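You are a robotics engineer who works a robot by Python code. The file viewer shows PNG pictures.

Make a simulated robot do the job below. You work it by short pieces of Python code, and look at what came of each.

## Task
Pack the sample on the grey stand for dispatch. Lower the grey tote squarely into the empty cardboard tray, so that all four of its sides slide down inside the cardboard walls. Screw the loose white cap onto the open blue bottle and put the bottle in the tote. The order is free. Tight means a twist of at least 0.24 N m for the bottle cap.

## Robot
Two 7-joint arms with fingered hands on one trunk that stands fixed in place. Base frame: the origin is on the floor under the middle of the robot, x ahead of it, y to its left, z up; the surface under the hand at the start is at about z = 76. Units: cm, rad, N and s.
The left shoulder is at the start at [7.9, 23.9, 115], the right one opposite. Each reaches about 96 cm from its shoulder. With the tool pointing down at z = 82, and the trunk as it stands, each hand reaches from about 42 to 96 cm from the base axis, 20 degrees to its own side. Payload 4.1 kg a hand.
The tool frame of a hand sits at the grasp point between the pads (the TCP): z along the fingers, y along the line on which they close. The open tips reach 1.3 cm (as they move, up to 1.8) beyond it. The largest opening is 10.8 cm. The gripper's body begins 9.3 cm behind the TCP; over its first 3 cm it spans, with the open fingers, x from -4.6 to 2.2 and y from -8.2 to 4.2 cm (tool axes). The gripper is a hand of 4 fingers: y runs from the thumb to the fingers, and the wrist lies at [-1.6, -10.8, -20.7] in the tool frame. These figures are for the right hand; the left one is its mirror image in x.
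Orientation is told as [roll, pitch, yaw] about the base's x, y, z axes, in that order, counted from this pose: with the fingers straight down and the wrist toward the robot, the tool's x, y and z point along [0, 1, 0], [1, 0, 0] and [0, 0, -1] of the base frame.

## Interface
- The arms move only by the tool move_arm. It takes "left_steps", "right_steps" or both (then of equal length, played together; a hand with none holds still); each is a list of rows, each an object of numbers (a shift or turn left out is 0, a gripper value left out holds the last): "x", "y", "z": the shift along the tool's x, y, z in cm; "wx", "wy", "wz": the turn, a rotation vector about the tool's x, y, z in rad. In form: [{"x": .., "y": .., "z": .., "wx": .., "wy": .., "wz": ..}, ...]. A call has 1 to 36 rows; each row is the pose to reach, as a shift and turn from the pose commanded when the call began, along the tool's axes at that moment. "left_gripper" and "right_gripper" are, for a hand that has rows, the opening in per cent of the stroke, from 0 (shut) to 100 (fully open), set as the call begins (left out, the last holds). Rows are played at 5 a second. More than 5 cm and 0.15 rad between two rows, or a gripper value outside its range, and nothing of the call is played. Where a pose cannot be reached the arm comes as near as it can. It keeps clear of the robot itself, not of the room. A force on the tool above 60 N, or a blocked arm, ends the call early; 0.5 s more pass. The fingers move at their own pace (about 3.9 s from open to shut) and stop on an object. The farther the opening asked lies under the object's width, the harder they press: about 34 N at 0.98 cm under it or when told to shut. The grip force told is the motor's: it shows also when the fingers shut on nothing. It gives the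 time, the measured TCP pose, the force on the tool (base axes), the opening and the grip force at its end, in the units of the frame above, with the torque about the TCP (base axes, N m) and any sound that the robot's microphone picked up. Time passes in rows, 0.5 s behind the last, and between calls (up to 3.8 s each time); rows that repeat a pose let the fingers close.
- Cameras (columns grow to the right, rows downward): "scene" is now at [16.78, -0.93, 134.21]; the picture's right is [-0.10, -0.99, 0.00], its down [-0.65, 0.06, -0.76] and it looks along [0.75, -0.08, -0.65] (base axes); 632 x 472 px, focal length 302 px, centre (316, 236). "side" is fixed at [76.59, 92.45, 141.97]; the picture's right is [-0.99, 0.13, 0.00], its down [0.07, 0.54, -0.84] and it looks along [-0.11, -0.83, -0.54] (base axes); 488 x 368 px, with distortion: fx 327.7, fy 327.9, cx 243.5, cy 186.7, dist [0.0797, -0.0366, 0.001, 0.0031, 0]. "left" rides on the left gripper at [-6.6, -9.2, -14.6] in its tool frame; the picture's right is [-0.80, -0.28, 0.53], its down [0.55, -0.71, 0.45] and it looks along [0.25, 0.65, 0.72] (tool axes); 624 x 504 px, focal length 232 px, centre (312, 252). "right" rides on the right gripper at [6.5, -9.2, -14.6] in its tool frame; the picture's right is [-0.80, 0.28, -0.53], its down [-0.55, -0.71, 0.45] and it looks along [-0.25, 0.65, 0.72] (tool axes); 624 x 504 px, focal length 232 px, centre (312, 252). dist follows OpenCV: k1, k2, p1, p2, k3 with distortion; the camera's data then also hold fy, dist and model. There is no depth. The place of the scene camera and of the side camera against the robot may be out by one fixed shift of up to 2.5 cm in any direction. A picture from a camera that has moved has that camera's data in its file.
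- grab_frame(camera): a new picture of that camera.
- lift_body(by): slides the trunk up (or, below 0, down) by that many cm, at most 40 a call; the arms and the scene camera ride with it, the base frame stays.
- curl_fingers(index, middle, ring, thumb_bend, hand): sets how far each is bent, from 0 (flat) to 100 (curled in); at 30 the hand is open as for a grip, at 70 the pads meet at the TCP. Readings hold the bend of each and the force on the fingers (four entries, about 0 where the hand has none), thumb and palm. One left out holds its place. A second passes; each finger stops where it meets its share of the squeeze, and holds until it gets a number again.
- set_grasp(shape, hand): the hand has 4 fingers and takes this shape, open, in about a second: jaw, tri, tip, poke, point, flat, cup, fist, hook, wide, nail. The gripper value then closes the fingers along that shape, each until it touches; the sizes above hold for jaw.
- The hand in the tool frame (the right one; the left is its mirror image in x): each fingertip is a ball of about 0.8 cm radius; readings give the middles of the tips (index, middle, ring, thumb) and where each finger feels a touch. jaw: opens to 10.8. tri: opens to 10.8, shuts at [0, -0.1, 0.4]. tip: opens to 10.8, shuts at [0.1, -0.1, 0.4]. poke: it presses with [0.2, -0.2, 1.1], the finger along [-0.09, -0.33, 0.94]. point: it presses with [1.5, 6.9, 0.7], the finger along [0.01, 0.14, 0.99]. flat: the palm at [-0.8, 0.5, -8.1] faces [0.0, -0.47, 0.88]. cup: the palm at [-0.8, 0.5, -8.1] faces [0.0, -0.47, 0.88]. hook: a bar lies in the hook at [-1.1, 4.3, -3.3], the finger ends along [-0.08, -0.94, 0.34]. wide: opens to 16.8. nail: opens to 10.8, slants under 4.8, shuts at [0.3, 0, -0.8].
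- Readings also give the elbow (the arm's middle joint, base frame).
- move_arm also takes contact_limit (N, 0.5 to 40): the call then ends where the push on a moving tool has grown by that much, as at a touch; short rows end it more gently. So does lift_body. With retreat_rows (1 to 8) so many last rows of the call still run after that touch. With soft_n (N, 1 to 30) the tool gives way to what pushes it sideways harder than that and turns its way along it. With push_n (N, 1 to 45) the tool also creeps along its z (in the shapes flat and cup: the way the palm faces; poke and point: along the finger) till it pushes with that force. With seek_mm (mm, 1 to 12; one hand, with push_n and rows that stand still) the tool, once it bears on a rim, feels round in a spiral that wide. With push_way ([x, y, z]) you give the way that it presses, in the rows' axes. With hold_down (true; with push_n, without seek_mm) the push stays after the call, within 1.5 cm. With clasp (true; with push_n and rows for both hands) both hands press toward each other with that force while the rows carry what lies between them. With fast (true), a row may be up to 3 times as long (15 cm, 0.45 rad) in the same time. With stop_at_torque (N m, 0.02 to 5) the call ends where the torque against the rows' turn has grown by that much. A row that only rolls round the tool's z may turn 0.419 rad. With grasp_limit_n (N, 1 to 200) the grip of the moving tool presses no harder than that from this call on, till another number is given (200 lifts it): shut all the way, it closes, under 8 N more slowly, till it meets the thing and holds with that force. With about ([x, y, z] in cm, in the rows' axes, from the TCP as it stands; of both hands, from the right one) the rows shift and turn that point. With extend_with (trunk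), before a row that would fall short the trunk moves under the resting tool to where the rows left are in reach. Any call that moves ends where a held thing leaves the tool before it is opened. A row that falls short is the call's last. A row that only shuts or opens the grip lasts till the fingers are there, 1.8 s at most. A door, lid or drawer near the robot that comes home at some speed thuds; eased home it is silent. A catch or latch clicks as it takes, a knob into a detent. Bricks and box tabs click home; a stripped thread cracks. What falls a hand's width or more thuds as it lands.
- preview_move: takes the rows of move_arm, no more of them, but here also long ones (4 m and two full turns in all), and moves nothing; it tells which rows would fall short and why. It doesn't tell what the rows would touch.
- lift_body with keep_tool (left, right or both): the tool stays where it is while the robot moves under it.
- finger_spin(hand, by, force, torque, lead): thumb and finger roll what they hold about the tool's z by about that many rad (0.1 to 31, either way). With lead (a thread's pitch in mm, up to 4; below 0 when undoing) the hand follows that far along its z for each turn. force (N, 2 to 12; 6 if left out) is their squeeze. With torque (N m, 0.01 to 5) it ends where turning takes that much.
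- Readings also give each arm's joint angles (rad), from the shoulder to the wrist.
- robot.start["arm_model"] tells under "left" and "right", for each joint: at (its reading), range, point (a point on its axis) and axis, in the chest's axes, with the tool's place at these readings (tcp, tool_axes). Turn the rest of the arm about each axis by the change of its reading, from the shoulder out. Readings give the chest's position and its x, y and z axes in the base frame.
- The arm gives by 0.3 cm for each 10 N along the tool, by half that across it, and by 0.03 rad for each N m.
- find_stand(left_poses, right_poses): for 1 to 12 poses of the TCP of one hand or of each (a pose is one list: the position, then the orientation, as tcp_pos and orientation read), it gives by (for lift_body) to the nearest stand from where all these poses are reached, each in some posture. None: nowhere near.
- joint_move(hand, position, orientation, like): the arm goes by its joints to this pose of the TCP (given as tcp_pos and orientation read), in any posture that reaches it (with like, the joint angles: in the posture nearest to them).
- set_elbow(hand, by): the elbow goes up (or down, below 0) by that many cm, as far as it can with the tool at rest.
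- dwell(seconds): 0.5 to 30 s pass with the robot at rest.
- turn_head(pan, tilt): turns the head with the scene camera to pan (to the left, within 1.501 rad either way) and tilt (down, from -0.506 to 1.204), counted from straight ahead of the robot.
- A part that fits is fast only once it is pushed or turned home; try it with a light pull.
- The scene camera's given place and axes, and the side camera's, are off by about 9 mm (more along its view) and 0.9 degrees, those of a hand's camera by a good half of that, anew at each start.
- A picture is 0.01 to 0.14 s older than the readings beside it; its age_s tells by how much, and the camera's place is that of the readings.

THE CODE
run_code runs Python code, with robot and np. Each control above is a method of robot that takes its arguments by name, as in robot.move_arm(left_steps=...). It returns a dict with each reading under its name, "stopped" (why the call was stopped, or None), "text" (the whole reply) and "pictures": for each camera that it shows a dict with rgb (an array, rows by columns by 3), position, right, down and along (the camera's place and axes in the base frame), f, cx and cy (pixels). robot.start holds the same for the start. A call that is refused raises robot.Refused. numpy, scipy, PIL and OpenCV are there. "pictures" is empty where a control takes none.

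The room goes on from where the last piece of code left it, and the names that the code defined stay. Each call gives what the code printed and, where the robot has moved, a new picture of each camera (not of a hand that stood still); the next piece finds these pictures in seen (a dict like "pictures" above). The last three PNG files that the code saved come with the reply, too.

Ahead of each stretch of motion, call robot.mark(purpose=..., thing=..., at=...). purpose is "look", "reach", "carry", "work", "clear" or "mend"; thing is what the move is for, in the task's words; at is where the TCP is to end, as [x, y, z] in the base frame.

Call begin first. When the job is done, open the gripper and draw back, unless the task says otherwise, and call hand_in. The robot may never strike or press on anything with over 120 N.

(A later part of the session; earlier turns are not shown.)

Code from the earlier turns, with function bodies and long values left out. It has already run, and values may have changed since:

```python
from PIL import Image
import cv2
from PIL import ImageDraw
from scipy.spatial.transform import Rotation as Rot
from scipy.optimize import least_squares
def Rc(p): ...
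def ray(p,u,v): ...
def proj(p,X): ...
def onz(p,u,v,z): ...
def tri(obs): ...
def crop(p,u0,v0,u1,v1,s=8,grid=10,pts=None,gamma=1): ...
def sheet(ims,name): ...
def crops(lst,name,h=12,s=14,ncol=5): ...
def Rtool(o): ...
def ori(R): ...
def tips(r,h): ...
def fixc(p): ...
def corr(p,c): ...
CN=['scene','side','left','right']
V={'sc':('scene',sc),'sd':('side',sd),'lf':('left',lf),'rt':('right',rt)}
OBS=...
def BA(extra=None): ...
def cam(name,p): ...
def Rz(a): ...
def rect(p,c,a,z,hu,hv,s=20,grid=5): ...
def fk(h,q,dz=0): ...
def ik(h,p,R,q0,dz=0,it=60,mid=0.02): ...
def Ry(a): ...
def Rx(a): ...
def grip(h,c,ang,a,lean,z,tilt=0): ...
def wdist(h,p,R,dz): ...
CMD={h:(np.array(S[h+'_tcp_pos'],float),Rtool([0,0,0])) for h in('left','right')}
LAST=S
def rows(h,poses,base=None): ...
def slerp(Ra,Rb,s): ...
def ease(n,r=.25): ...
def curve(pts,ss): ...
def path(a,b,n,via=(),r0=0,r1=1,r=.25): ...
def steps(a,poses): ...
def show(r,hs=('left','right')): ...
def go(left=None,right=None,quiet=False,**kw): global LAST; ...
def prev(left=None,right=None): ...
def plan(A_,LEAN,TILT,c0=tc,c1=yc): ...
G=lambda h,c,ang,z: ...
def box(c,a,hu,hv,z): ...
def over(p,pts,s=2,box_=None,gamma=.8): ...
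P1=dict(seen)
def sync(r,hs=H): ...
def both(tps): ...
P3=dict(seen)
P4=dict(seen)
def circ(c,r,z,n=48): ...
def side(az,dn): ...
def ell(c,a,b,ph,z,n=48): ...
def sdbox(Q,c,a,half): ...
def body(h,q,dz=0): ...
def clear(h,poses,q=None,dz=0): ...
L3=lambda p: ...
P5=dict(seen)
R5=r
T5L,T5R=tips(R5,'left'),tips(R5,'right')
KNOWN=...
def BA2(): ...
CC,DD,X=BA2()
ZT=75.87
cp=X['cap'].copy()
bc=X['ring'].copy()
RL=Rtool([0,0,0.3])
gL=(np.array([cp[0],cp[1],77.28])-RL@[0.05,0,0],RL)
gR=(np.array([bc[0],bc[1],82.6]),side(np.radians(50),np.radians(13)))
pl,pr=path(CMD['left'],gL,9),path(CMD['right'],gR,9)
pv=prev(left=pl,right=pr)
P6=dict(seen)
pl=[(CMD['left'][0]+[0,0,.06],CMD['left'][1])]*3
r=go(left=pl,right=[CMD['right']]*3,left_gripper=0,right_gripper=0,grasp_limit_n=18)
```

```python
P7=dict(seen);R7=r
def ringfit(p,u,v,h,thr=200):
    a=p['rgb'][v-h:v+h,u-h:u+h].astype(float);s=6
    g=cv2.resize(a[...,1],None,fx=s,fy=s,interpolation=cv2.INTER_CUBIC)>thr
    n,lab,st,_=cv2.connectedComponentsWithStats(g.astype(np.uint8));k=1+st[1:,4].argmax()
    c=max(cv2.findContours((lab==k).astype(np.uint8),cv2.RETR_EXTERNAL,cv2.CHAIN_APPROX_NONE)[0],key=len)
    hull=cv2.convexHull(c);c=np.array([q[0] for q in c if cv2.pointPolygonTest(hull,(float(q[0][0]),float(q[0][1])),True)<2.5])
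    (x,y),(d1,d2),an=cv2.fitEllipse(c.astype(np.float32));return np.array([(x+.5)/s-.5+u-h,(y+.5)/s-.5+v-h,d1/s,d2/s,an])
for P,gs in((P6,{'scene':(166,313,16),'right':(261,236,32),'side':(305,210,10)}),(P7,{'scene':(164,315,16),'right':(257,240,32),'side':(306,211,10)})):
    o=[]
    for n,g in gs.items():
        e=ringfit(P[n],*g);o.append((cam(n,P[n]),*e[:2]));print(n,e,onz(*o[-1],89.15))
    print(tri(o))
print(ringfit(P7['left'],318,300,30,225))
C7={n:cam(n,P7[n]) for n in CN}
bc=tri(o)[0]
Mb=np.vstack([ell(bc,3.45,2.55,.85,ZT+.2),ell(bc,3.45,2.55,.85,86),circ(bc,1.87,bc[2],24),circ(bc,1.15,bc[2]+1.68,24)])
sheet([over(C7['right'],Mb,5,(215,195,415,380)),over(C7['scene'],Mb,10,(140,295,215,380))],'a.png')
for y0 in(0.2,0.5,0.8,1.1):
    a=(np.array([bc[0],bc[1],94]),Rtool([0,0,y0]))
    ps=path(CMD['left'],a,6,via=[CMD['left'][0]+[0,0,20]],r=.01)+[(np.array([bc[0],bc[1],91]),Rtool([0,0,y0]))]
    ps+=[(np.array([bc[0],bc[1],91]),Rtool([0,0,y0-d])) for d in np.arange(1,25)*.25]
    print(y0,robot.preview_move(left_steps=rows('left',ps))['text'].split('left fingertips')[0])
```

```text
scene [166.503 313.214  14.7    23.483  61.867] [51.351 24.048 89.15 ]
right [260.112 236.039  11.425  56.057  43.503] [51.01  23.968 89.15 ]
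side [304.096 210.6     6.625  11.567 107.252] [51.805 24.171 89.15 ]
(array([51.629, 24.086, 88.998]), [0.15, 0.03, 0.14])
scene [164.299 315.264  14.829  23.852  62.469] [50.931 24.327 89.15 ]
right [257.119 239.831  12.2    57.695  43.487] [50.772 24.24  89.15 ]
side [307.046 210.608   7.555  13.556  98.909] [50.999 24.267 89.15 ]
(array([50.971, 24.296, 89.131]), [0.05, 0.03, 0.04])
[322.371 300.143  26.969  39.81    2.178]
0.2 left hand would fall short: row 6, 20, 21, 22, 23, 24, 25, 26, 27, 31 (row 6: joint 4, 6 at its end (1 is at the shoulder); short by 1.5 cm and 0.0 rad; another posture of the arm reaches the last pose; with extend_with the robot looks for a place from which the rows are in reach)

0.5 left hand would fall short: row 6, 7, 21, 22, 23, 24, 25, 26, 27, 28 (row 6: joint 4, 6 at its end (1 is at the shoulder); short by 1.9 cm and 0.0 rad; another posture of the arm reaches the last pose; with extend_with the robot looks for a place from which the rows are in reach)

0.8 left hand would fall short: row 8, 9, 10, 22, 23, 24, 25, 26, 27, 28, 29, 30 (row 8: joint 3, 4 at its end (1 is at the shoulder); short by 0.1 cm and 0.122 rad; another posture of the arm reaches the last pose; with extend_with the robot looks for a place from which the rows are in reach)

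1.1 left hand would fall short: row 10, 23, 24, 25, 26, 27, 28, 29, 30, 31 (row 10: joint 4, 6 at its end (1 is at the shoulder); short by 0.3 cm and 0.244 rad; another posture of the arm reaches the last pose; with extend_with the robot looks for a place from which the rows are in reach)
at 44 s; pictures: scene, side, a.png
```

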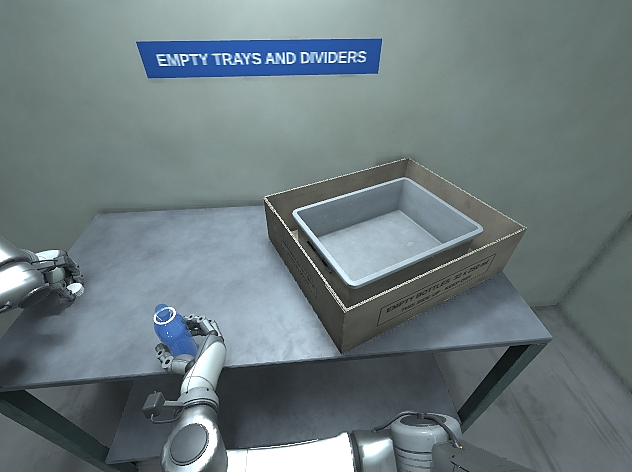

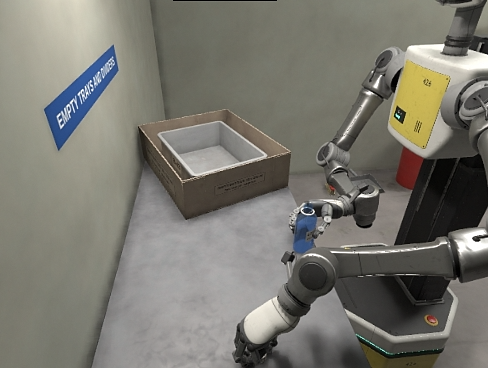

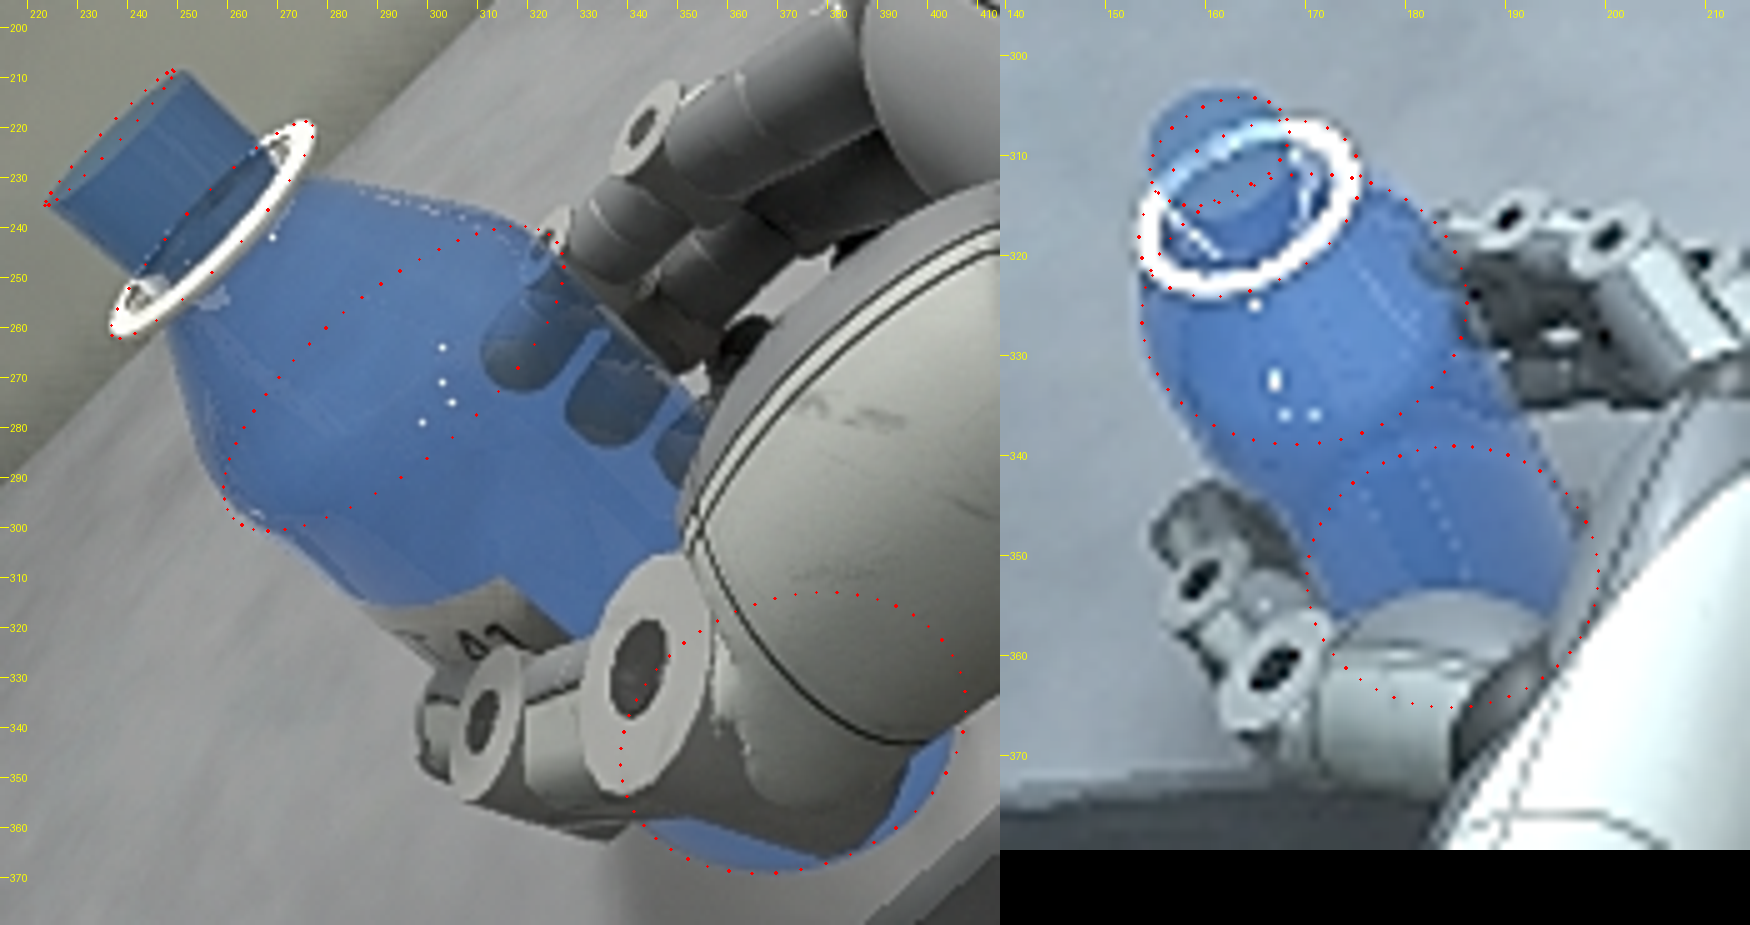

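```python
for y0 in(0,-0.15,-0.3,-0.45):
    a=(np.array([bc[0],bc[1],94]),Rtool([0,0,y0]))
    ps=path(CMD['left'],a,8,via=[CMD['left'][0]+[0,0,16],a[0]+[4,8,2]],r=.01)+[(np.array([bc[0],bc[1],91.5]),Rtool([0,0,y0]))]
    ys=np.linspace(y0,-2.9,21)[1:]
    ps+=[(np.array([bc[0],bc[1],91]),Rtool([0,0,y])) for y in ys]
    print(y0,robot.preview_move(left_steps=rows('left',ps))['text'].split('left fingertips')[0])
q=LAST['left_joint angles']
for p,R in ps:
    q,e=ik('left',p,R,q);print(p.round(1),ori(R)[2].round(2),round(e,2),q.round(2),fk('left',q)[2][3].round(0))
```

```text
0 left hand would fall short: row 8, 29 (row 8: joint 4, 6 at its end (1 is at the shoulder); short by 0.7 cm and 0.0 rad; another posture of the arm reaches the last pose; with extend_with the robot looks for a place from which the rows are in reach)

-0.15 left hand would fall short: row 29 (row 29: joint 4, 6 at its end (1 is at the shoulder); short by 0.2 cm and 2.95 rad; another posture of the arm reaches the last pose; with extend_with the robot looks for a place from which the rows are in reach)

-0.3 left hand would fall short: row 29 (row 29: joint 4, 6 at its end (1 is at the shoulder); short by 0.3 cm and 2.897 rad; another posture of the arm reaches the last pose; with extend_with the robot looks for a place from which the rows are in reach)

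-0.45 left hand would fall short: row 29 (row 29: joint 6, 7 at its end (1 is at the shoulder); short by 0.1 cm and 1.99 rad; another posture of the arm reaches the last pose; with extend_with the robot looks for a place from which the rows are in reach)

[69.7 54.5 83.2] 0.21 0.01 [ 0.76  1.31 -0.99  1.55  0.97 -0.8   0.85] [ 25.  58. 110.]
[68.5 52.7 88.7] 0.11 0.01 [ 0.81  1.41 -0.97  1.67  1.08 -0.84  0.76] [ 24.  59. 114.]
[66.1 49.2 92.7] 0.02 0.01 [ 0.83  1.49 -0.95  1.83  1.14 -0.88  0.74] [ 22.  60. 116.]
[63.  44.5 94.5] -0.08 0.0 [ 0.82  1.54 -0.93  2.    1.14 -0.9   0.77] [ 21.  60. 118.]
[59.8 39.6 95. ] -0.17 0.0 [ 0.81  1.57 -0.92  2.16  1.1  -0.91  0.82] [ 20.  60. 119.]
[56.7 34.6 95.2] -0.26 0.0 [ 0.81  1.57 -0.91  2.29  1.05 -0.93  0.87] [ 20.  60. 118.]
[53.7 29.5 94.9] -0.36 0.01 [ 0.82  1.53 -0.92  2.41  0.99 -0.98  0.92] [ 21.  60. 117.]
[51.  24.3 94. ] -0.45 0.32 [ 0.44  0.93 -0.29  2.48  0.93 -1.62  0.63] [24. 53. 96.]
[51.  24.3 91.5] -0.45 0.0 [ 0.39  0.91 -0.32  2.48  0.86 -1.58  0.6 ] [23. 52. 94.]
[51.  24.3 91. ] -0.57 0.0 [ 0.38  0.93 -0.3   2.45  0.95 -1.51  0.48] [22. 53. 95.]
[51.  24.3 91. ] -0.7 0.0 [ 0.38  0.96 -0.28  2.43  1.05 -1.46  0.35] [22. 54. 95.]
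[51.  24.3 91. ] -0.82 0.0 [ 0.39  0.98 -0.26  2.39  1.15 -1.43  0.22] [22. 54. 96.]
[51.  24.3 91. ] -0.94 0.0 [ 0.4   0.99 -0.26  2.36  1.26 -1.41  0.08] [22. 54. 97.]
[51.  24.3 91. ] -1.06 0.0 [ 0.42  1.   -0.25  2.32  1.36 -1.4  -0.06] [23. 55. 98.]
[51.  24.3 91. ] -1.18 0.0 [ 0.45  1.01 -0.25  2.28  1.45 -1.41 -0.19] [24. 55. 98.]
[51.  24.3 91. ] -1.31 0.0 [ 0.48  1.01 -0.26  2.24  1.54 -1.43 -0.32] [24. 54. 99.]
[51.  24.3 91. ] -1.43 0.0 [ 0.51  1.01 -0.27  2.2   1.62 -1.47 -0.45] [25. 54. 99.]
[51.  24.3 91. ] -1.55 0.0 [ 0.54  1.   -0.28  2.15  1.69 -1.51 -0.57] [26. 54. 99.]
[51.  24.3 91. ] -1.67 0.0 [ 0.58  0.99 -0.3   2.11  1.75 -1.56 -0.68] [ 27.  53. 100.]
[51.  24.3 91. ] -1.8 0.0 [ 0.61  0.97 -0.32  2.07  1.81 -1.62 -0.79] [ 28.  53. 100.]
[51.  24.3 91. ] -1.92 0.0 [ 0.65  0.96 -0.34  2.03  1.85 -1.68 -0.89] [ 29.  52. 100.]
[51.  24.3 91. ] -2.04 0.0 [ 0.68  0.94 -0.36  1.99  1.89 -1.74 -0.98] [ 30.  51. 100.]
[51.  24.3 91. ] -2.16 0.0 [ 0.71  0.92 -0.38  1.96  1.92 -1.81 -1.08] [ 31.  51. 101.]
[51.  24.3 91. ] -2.29 0.0 [ 0.74  0.91 -0.4   1.93  1.94 -1.87 -1.16] [ 32.  50. 101.]
[51.  24.3 91. ] -2.41 0.0 [ 0.77  0.89 -0.43  1.9   1.96 -1.93 -1.25] [ 33.  49. 101.]
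[51.  24.3 91. ] -2.53 0.0 [ 0.83  0.91 -0.52  1.88  2.   -1.94 -1.36] [ 34.  49. 103.]
[51.  24.3 91. ] -2.65 0.0 [ 0.9   0.94 -0.61  1.87  2.03 -1.94 -1.47] [ 35.  49. 105.]
[51.  24.3 91. ] -2.78 0.0 [ 0.96  0.96 -0.71  1.86  2.06 -1.95 -1.58] [ 36.  49. 107.]
[51.  24.3 91. ] -2.9 0.0 [ 1.03  0.97 -0.81  1.85  2.08 -1.95 -1.7 ] [ 37.  49. 109.]
at 44 s; pictures: scene, side
```

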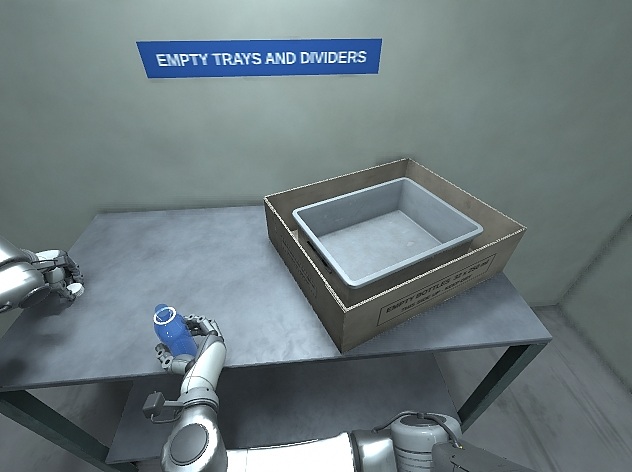

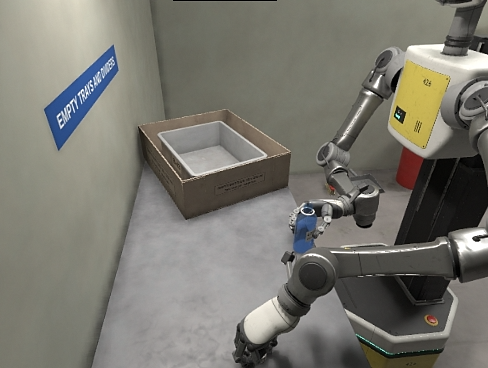

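```python
def rows(h,poses,base=None):
    p0,Rr=base or CMD[h];out=[];wp=np.zeros(3)
    for p,R in poses:
        d=Rr.T@(p-p0);w=Rot.from_matrix(Rr.T@R).as_rotvec();n=np.linalg.norm(w)
        if n>1e-6:
            w2=w*(1-2*np.pi/n)
            if np.linalg.norm(w2-wp)<np.linalg.norm(w-wp): w=w2
        wp=w
        out.append(dict(zip(['x','y','z','wx','wy','wz'],[round(float(v),4) for v in np.r_[d,w]])))
    return out
for y0 in(-0.3,-0.45,-0.6):
    a=(np.array([bc[0],bc[1],93.3]),Rtool([0,0,y0]))
    ps=path(CMD['left'],a,8,via=[CMD['left'][0]+[0,0,16],a[0]+[4,8,2]],r=.01)+[(np.array([bc[0],bc[1],91.5]),Rtool([0,0,y0]))]
    ys=-0.8-.2*np.arange(22)
    ps+=[(np.array([bc[0],bc[1],91]),Rtool([0,0,y])) for y in ys]
    print(y0,robot.preview_move(left_steps=rows('left',ps))['text'].split('left fingertips')[0])
print(list(zip(range(10,40),ys.round(1).tolist())))
q=LAST['left_joint angles']
for p,R in ps:
    q,e=ik('left',p,R,q);print(p.round(1),ori(R)[2].round(2),round(e,2),q.round(2),fk('left',q)[2][3].round(0))
```

```text
-0.3 left hand would fall short: row 30, 31 (row 30: joint 6, 7 at its end (1 is at the shoulder); short by 0.1 cm and 0.227 rad; another posture of the arm reaches the last pose; with extend_with the robot looks for a place from which the rows are in reach)

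-0.45 left hand would fall short: row 30, 31 (row 30: joint 6, 7 at its end (1 is at the shoulder); short by 0.1 cm and 0.227 rad; another posture of the arm reaches the last pose; with extend_with the robot looks for a place from which the rows are in reach)

-0.6 left hand would fall short: row 30, 31 (row 30: joint 6, 7 at its end (1 is at the shoulder); short by 0.1 cm and 0.227 rad; another posture of the arm reaches the last pose; with extend_with the robot looks for a place from which the rows are in reach)

[(10, -0.8), (11, -1.0), (12, -1.2), (13, -1.4), (14, -1.6), (15, -1.8), (16, -2.0), (17, -2.2), (18, -2.4), (19, -2.6), (20, -2.8), (21, -3.0), (22, -3.2), (23, -3.4), (24, -3.6), (25, -3.8), (26, -4.0), (27, -4.2), (28, -4.4), (29, -4.6), (30, -4.8), (31, -5.0)]
[69.7 54.5 83.2] 0.19 0.02 [ 0.76  1.32 -1.    1.55  0.98 -0.79  0.82] [ 25.  58. 110.]
[68.5 52.7 88.6] 0.08 0.01 [ 0.81  1.41 -0.98  1.66  1.11 -0.82  0.7 ] [ 24.  59. 114.]
[66.1 49.1 92.6] -0.04 0.01 [ 0.83  1.49 -0.95  1.82  1.18 -0.85  0.66] [ 22.  60. 116.]
[63.  44.4 94.2] -0.15 0.0 [ 0.83  1.55 -0.93  1.98  1.19 -0.85  0.67] [ 21.  60. 118.]
[59.8 39.5 94.6] -0.26 0.0 [ 0.82  1.58 -0.93  2.14  1.17 -0.85  0.69] [ 20.  60. 119.]
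[56.7 34.5 94.6] -0.37 0.0 [ 0.81  1.58 -0.92  2.27  1.13 -0.86  0.72] [ 20.  60. 119.]
[53.7 29.4 94.2] -0.49 0.0 [ 0.82  1.54 -0.93  2.39  1.08 -0.89  0.75] [ 21.  60. 118.]
[51.  24.3 93.3] -0.6 0.0 [ 0.77  1.44 -0.88  2.48  1.02 -0.98  0.75] [ 23.  59. 114.]
[51.  24.3 91.5] -0.6 0.0 [ 0.73  1.42 -0.9   2.46  0.96 -0.97  0.76] [ 23.  59. 113.]
[51.  24.3 91. ] -0.8 0.0 [ 0.77  1.45 -0.93  2.42  1.14 -0.85  0.47] [ 23.  59. 114.]
[51.  24.3 91. ] -1.0 0.0 [ 0.84  1.46 -0.95  2.37  1.38 -0.81  0.14] [ 23.  59. 116.]
[51.  24.3 91. ] -1.2 0.0 [ 0.9   1.44 -0.96  2.3   1.62 -0.83 -0.19] [ 24.  59. 116.]
[51.  24.3 91. ] -1.4 0.01 [ 0.93  1.41 -0.95  2.22  1.82 -0.91 -0.49] [ 25.  58. 116.]
[51.  24.3 91. ] -1.6 0.01 [ 0.96  1.36 -0.94  2.14  1.96 -1.03 -0.74] [ 27.  57. 115.]
[51.  24.3 91. ] -1.8 0.01 [ 0.99  1.31 -0.93  2.07  2.05 -1.17 -0.95] [ 29.  56. 115.]
[51.  24.3 91. ] -2.0 0.0 [ 1.01  1.25 -0.93  2.    2.11 -1.31 -1.12] [ 31.  55. 114.]
[51.  24.3 91. ] -2.2 0.0 [ 1.04  1.2  -0.93  1.94  2.14 -1.44 -1.28] [ 32.  54. 113.]
[51.  24.3 91. ] -2.4 0.0 [ 1.07  1.14 -0.94  1.9   2.15 -1.57 -1.42] [ 34.  53. 113.]
[51.  24.3 91. ] -2.6 0.0 [ 1.1   1.09 -0.95  1.87  2.15 -1.68 -1.56] [ 35.  51. 113.]
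[51.  24.3 91. ] -2.8 0.0 [ 1.12  1.05 -0.97  1.85  2.14 -1.79 -1.69] [ 37.  50. 112.]
[51.  24.3 91. ] -3.0 0.0 [ 1.14  1.01 -0.98  1.85  2.12 -1.89 -1.82] [ 38.  49. 112.]
[51.  24.3 91. ] 3.08 0.0 [ 1.25  1.01 -1.14  1.86  2.12 -1.89 -2.  ] [ 39.  48. 115.]
[51.  24.3 91. ] 2.88 0.0 [ 1.26  0.98 -1.15  1.89  2.07 -1.96 -2.13] [ 40.  47. 115.]
[51.  24.3 91. ] 2.68 0.0 [ 1.34  0.97 -1.26  1.93  2.03 -1.96 -2.3 ] [ 40.  46. 117.]
[51.  24.3 91. ] 2.48 0.0 [ 1.4   0.97 -1.35  1.98  1.97 -1.96 -2.45] [ 41.  45. 118.]
[51.  24.3 91. ] 2.28 0.0 [ 1.44  0.97 -1.41  2.04  1.9  -1.96 -2.6 ] [ 41.  45. 120.]
[51.  24.3 91. ] 2.08 0.0 [ 1.47  0.97 -1.46  2.11  1.81 -1.95 -2.74] [ 41.  44. 120.]
[51.  24.3 91. ] 1.88 0.0 [ 1.47  0.97 -1.48  2.18  1.7  -1.97 -2.88] [ 41.  45. 120.]
[51.  24.3 91. ] 1.68 1.38 [ 1.46  0.98 -1.49  2.27  1.58 -1.98 -2.97] [ 41.  45. 120.]
[51.  24.3 91. ] 1.48 3.62 [ 2.2   0.7  -2.45  2.37  1.57 -1.12 -2.97] [ 39.  29. 140.]
[51.  24.3 91. ] 1.28 4.27 [ 2.25  0.66 -2.54  2.43  1.36 -1.03 -2.97] [ 39.  28. 142.]
at 44 s; pictures: scene, side
```

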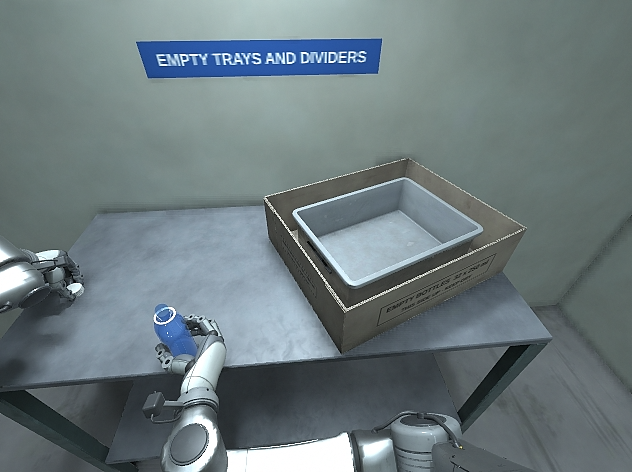

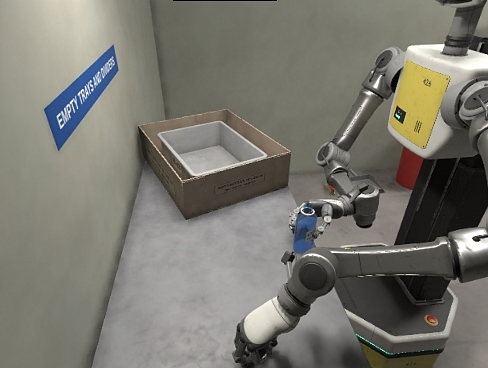

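```python
sync(r)
CO=np.array([0.05,-0.2,0]);Y0=-0.7
def capat(c,z,yaw):
    R=Rtool([0,0,yaw]);return (np.array([c[0],c[1],z])-R@CO,R)
a=capat(bc,93.2,Y0)
pl=path(CMD['left'],a,22,via=[CMD['left'][0]+[-1,-2,15],a[0]+[1.5,3,4]],r=.3,r0=.05,r1=.85)
print(steps(CMD['left'],pl));pv=prev(left=pl)
if 'every row is in reach' in pv['text']:
    robot.mark(purpose='carry',thing='white cap',at=L3([bc[0],bc[1],91]))
    r=go(left=pl)
```

```text
(np.float64(2.99), 0.081)
every row is in reach
left fingertips at the last pose, as now bent (base frame): [[51.9, 22.2, 92.6], [53.2, 23.7, 92.6], [52.6, 26.4, 100.2], [49.4, 25.9, 92.8]]
t 48.9 stopped: None
left
   tcp_pos=[51.13, 23.95, 93.15]
   orientation=[-0.001, -0.001, -0.696]
   wrist_force=[-0.7, 0.2, 0.5]
   ft_torque=[0.01, -0.01, 0.01]
   gripper_width=2.53
   gripper_force=18.4
   finger forces=[9.4, 9.0, 0.1, 0.0, 16.1, 0.0]
   fingertips=[[-0.91, 1.71, 0.36], [1.05, 1.63, 0.36], [2.65, -0.37, -7.16], [0.11, -2.32, 0.27]]
   joint angles=[0.84, 1.463, -0.944, 2.464, 1.084, -0.913, 0.651]
   elbow=[22.87, 59.23, 115.79]
   err to cmd [ 0.038 -0.179 -0.05 ] [-0.001 -0.     0.004]
  * left_touch [[-0.7, 1.2, 0.34], [0.78, 1.16, 0.29], None, [0.05, -2.2, 0.25]]
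  * right_touch [[0.8, 2.31, 0.4], [-0.94, 2.31, 0.4], [-2.66, 2.25, 0.06], [-0.26, -2.73, 0.16]]
  * left joints allow a turn about the tool's z of [3.84, -0.175]
at 49 s; pictures: scene, left, side
```

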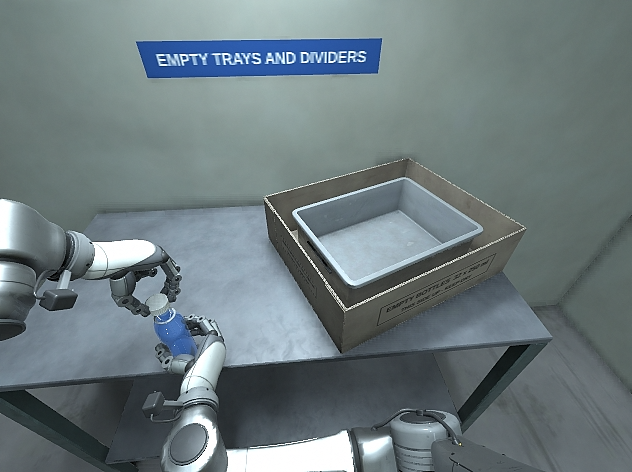

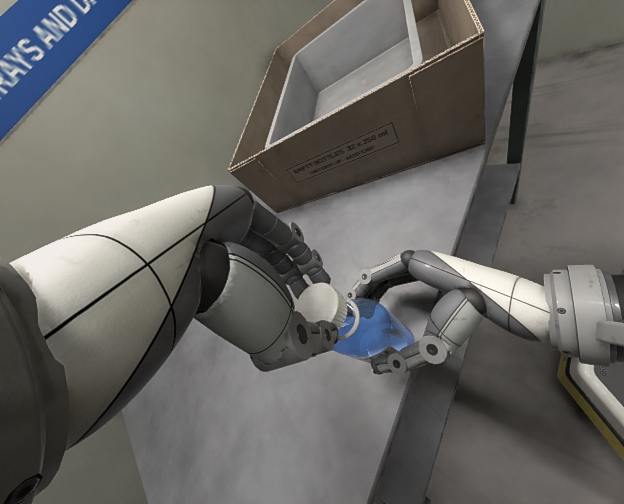

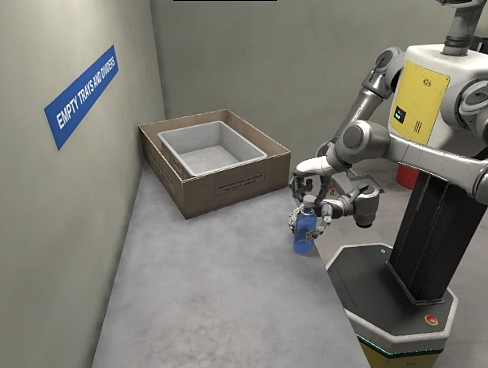

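```python
def grab(n,k=3):
    L=[robot.grab_frame(camera=n)['pictures'][n] for _ in range(k)];p=dict(L[-1]);p['rgb']=np.mean([q['rgb'] for q in L],0).astype(np.uint8);return cam(n,p)
def upright(p,c,half=3.2,s=80,pts=None):
    # virtual camera looking at c with the vertical upright
    c=np.array(c,float);d=c-p['position'];d/=np.linalg.norm(d);rt_=np.cross(d,[0,0,1.]);rt_/=np.linalg.norm(rt_);up=np.cross(rt_,d)
    us=(np.arange(int(2*half*s))+.5)/s-half;U,W=np.meshgrid(us,-us)
    q=proj(p,c+U.reshape(-1,1)*rt_+W.reshape(-1,1)*up).astype(np.float32)
    im=Image.fromarray(cv2.remap(p['rgb'],q[:,0].reshape(U.shape),q[:,1].reshape(U.shape),cv2.INTER_CUBIC));dr=ImageDraw.Draw(im)
    if pts is not None:
        D=np.linalg.norm(c-p['position']);v=pts-p['position'];k=D/(v@d)
        for x,y in zip((v@rt_*k+half)*s,(half-v@up*k)*s): dr.ellipse([x-1,y-1,x+1,y+1],fill='red')
    dr.text((4,4),f'right={rt_.round(2)}',fill='yellow');return im
C8={n:grab(n) for n in CN};R8=r
cc=np.array(r['left_tcp_pos'])+Rtool(r['left_orientation'])@CO;print(cc,bc)
M=np.vstack([circ(bc,1.87,bc[2],24),circ(bc,1.15,bc[2]+1.68,24),circ(bc,1.87,93.15-1.3,24),circ(bc,1.87,93.15+.27,24)])
c=[bc[0],bc[1],91.3]
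sheet([upright(C8[n],c,3.6,110,M) for n in('right','left')],'a.png');sheet([upright(C8[n],c,3.6,110,M) for n in('scene','side')],'b.png')
```

```text
[51.009 24.117 93.15 ] [50.971 24.296 89.131]
at 49 s; pictures: a.png, b.png
```

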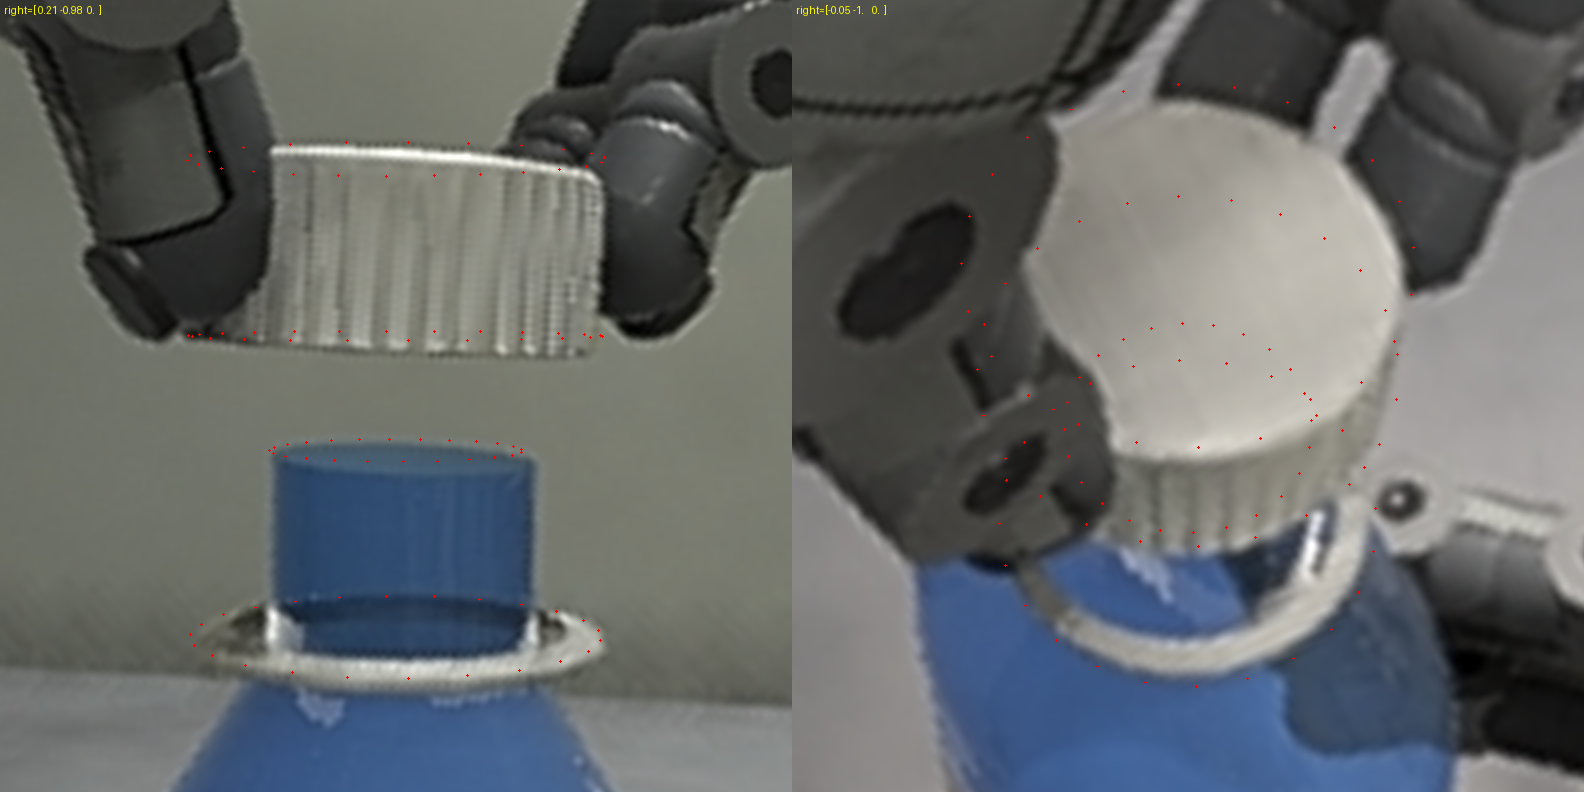

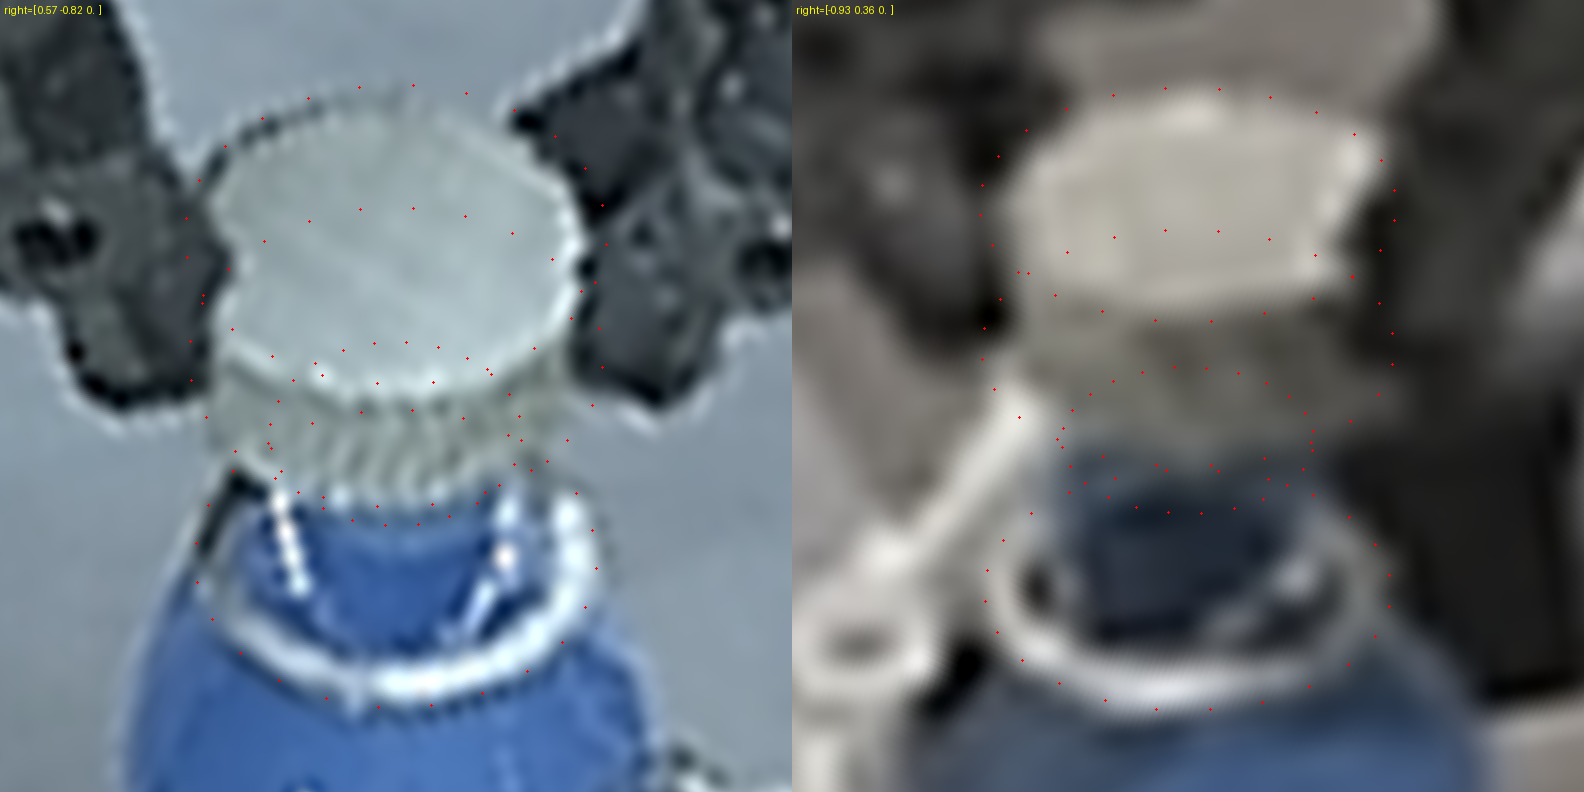

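```python
sheet([crop(P7['left'],290,272,355,335,13,5),crop(C8['left'],290,272,355,335,13,5)],'a.png')
upright(C8['right'],[bc[0],bc[1],91.3],2.8,250).save('b.png')
print(C8['right']['position'],C8['left']['position'])
```

```text
[36.058 21.118 92.194] [ 40.285  24.778 107.616]
at 49 s; pictures: a.png, b.png
```

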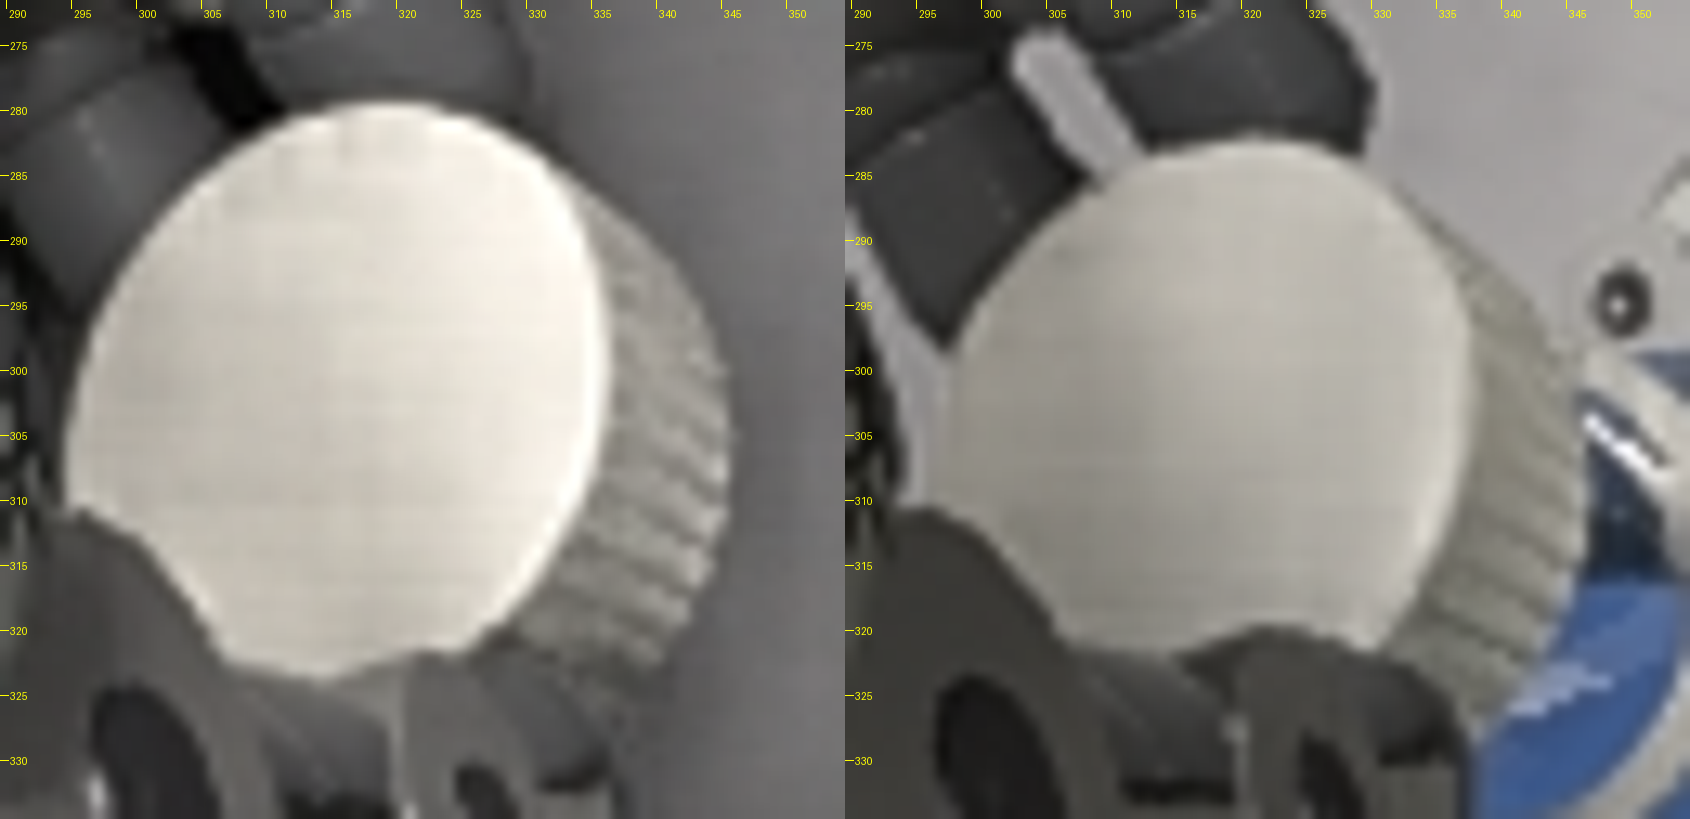

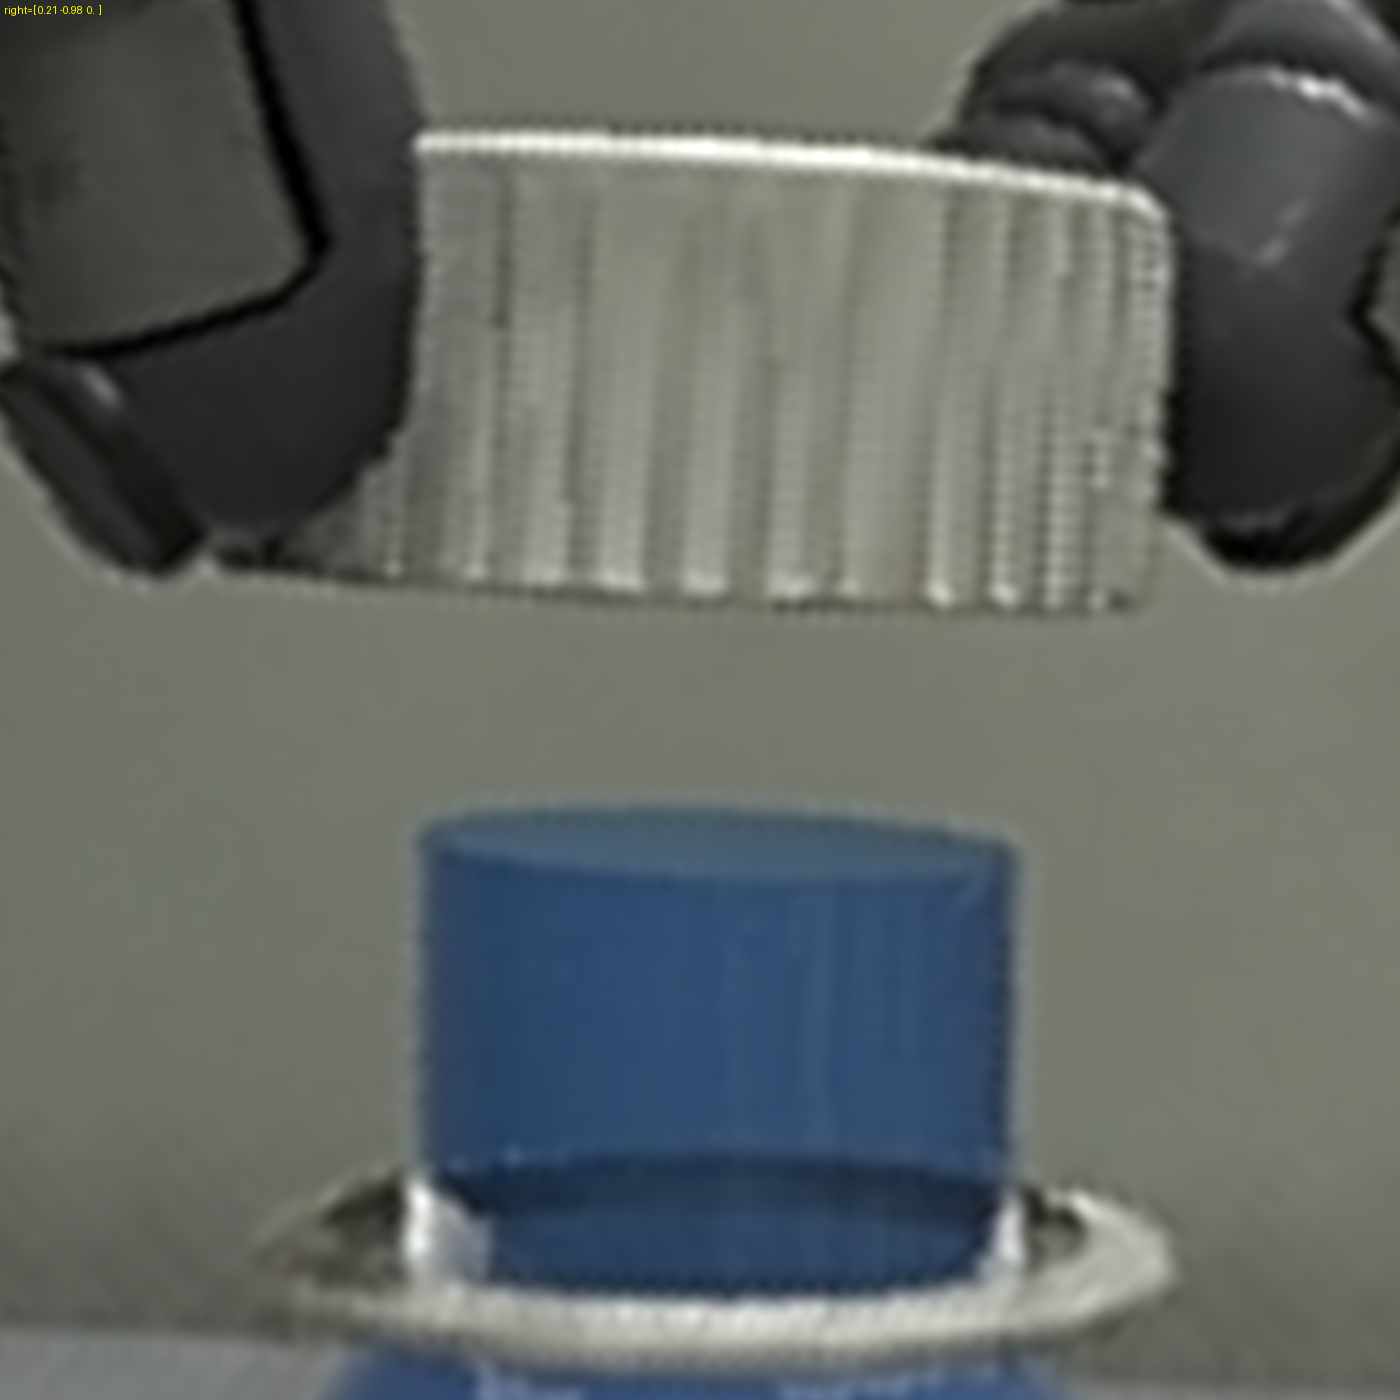

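```python
sync(r,['left'])
capc=np.array([bc[0]-0.05,bc[1]+0.08,92.4]); ax_=np.array([bc[0]+0.01,bc[1]-0.04])
low=np.array([0.3,-0.95,0]);Rt_=Rot.from_rotvec(0.032*np.cross(low,[0,0,1.])).as_matrix();print('low side rises',(Rt_@low)[2])
def capz(z): return (np.array([*ax_,z])+Rt_@(CMD['left'][0]-capc),Rt_@CMD['left'][1])
pl=path(CMD['left'],capz(91.8),2,r=.01)+[capz(z) for z in np.arange(91.55,89.7,-.2)]
r=go(left=pl,contact_limit=4)
print(r['right_wrist_force'],r['right_ft_torque'])
def look(name='a.png'):
    global CL
    CL={n:grab(n,2) for n in('right','scene')};sheet([upright(CL[n],[bc[0],bc[1],90.3],3.6,110) for n in CL],name)
look()
```

```text
low side rises 0.03175462055283593
t 51.6 stopped: stopped in row 11 (left hand): the force on the tool changed by as much as was asked; the commanded pose now lies on the row's line, as far along as the tool got
left
   tcp_pos=[51.11, 23.89, 91.2]
   orientation=[-0.014, -0.027, -0.695]
   wrist_force=[-0.5, 0.1, 1.2]
   ft_torque=[-0.04, -0.04, 0.01]
   gripper_width=2.61
   gripper_force=17.7
   finger forces=[10.5, 10.0, 0.0, 0.1, 18.4, 0.0]
   fingertips=[[-0.91, 1.71, 0.36], [1.05, 1.63, 0.36], [2.65, -0.37, -7.16], [0.1, -2.59, 0.37]]
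   joint angles=[0.775, 1.447, -0.953, 2.45, 1.007, -0.86, 0.656]
   elbow=[22.65, 59.83, 114.0]
   err to cmd [0. 0. 0.] [0. 0. 0.]
  * left_touch [[-0.67, 1.29, 0.29], [0.86, 1.29, 0.37], None, [0.24, -2.11, 0.25]]
  * right_touch [[0.77, 2.31, 0.41], [-1.01, 2.23, 0.4], [-2.74, 2.19, 0.09], [-0.3, -2.77, 0.33]]
  * left joints allow a turn about the tool's z of [3.84, -0.349]
  * stopped in row 11 (left hand) the force on the tool changed by as much as was asked; the commanded pose now lies on the row's line, as far along as the tool got
[0.4, -0.2, 0.2] [0.03, 0.05, -0.04]
at 52 s; pictures: scene, left, side, a.png
```

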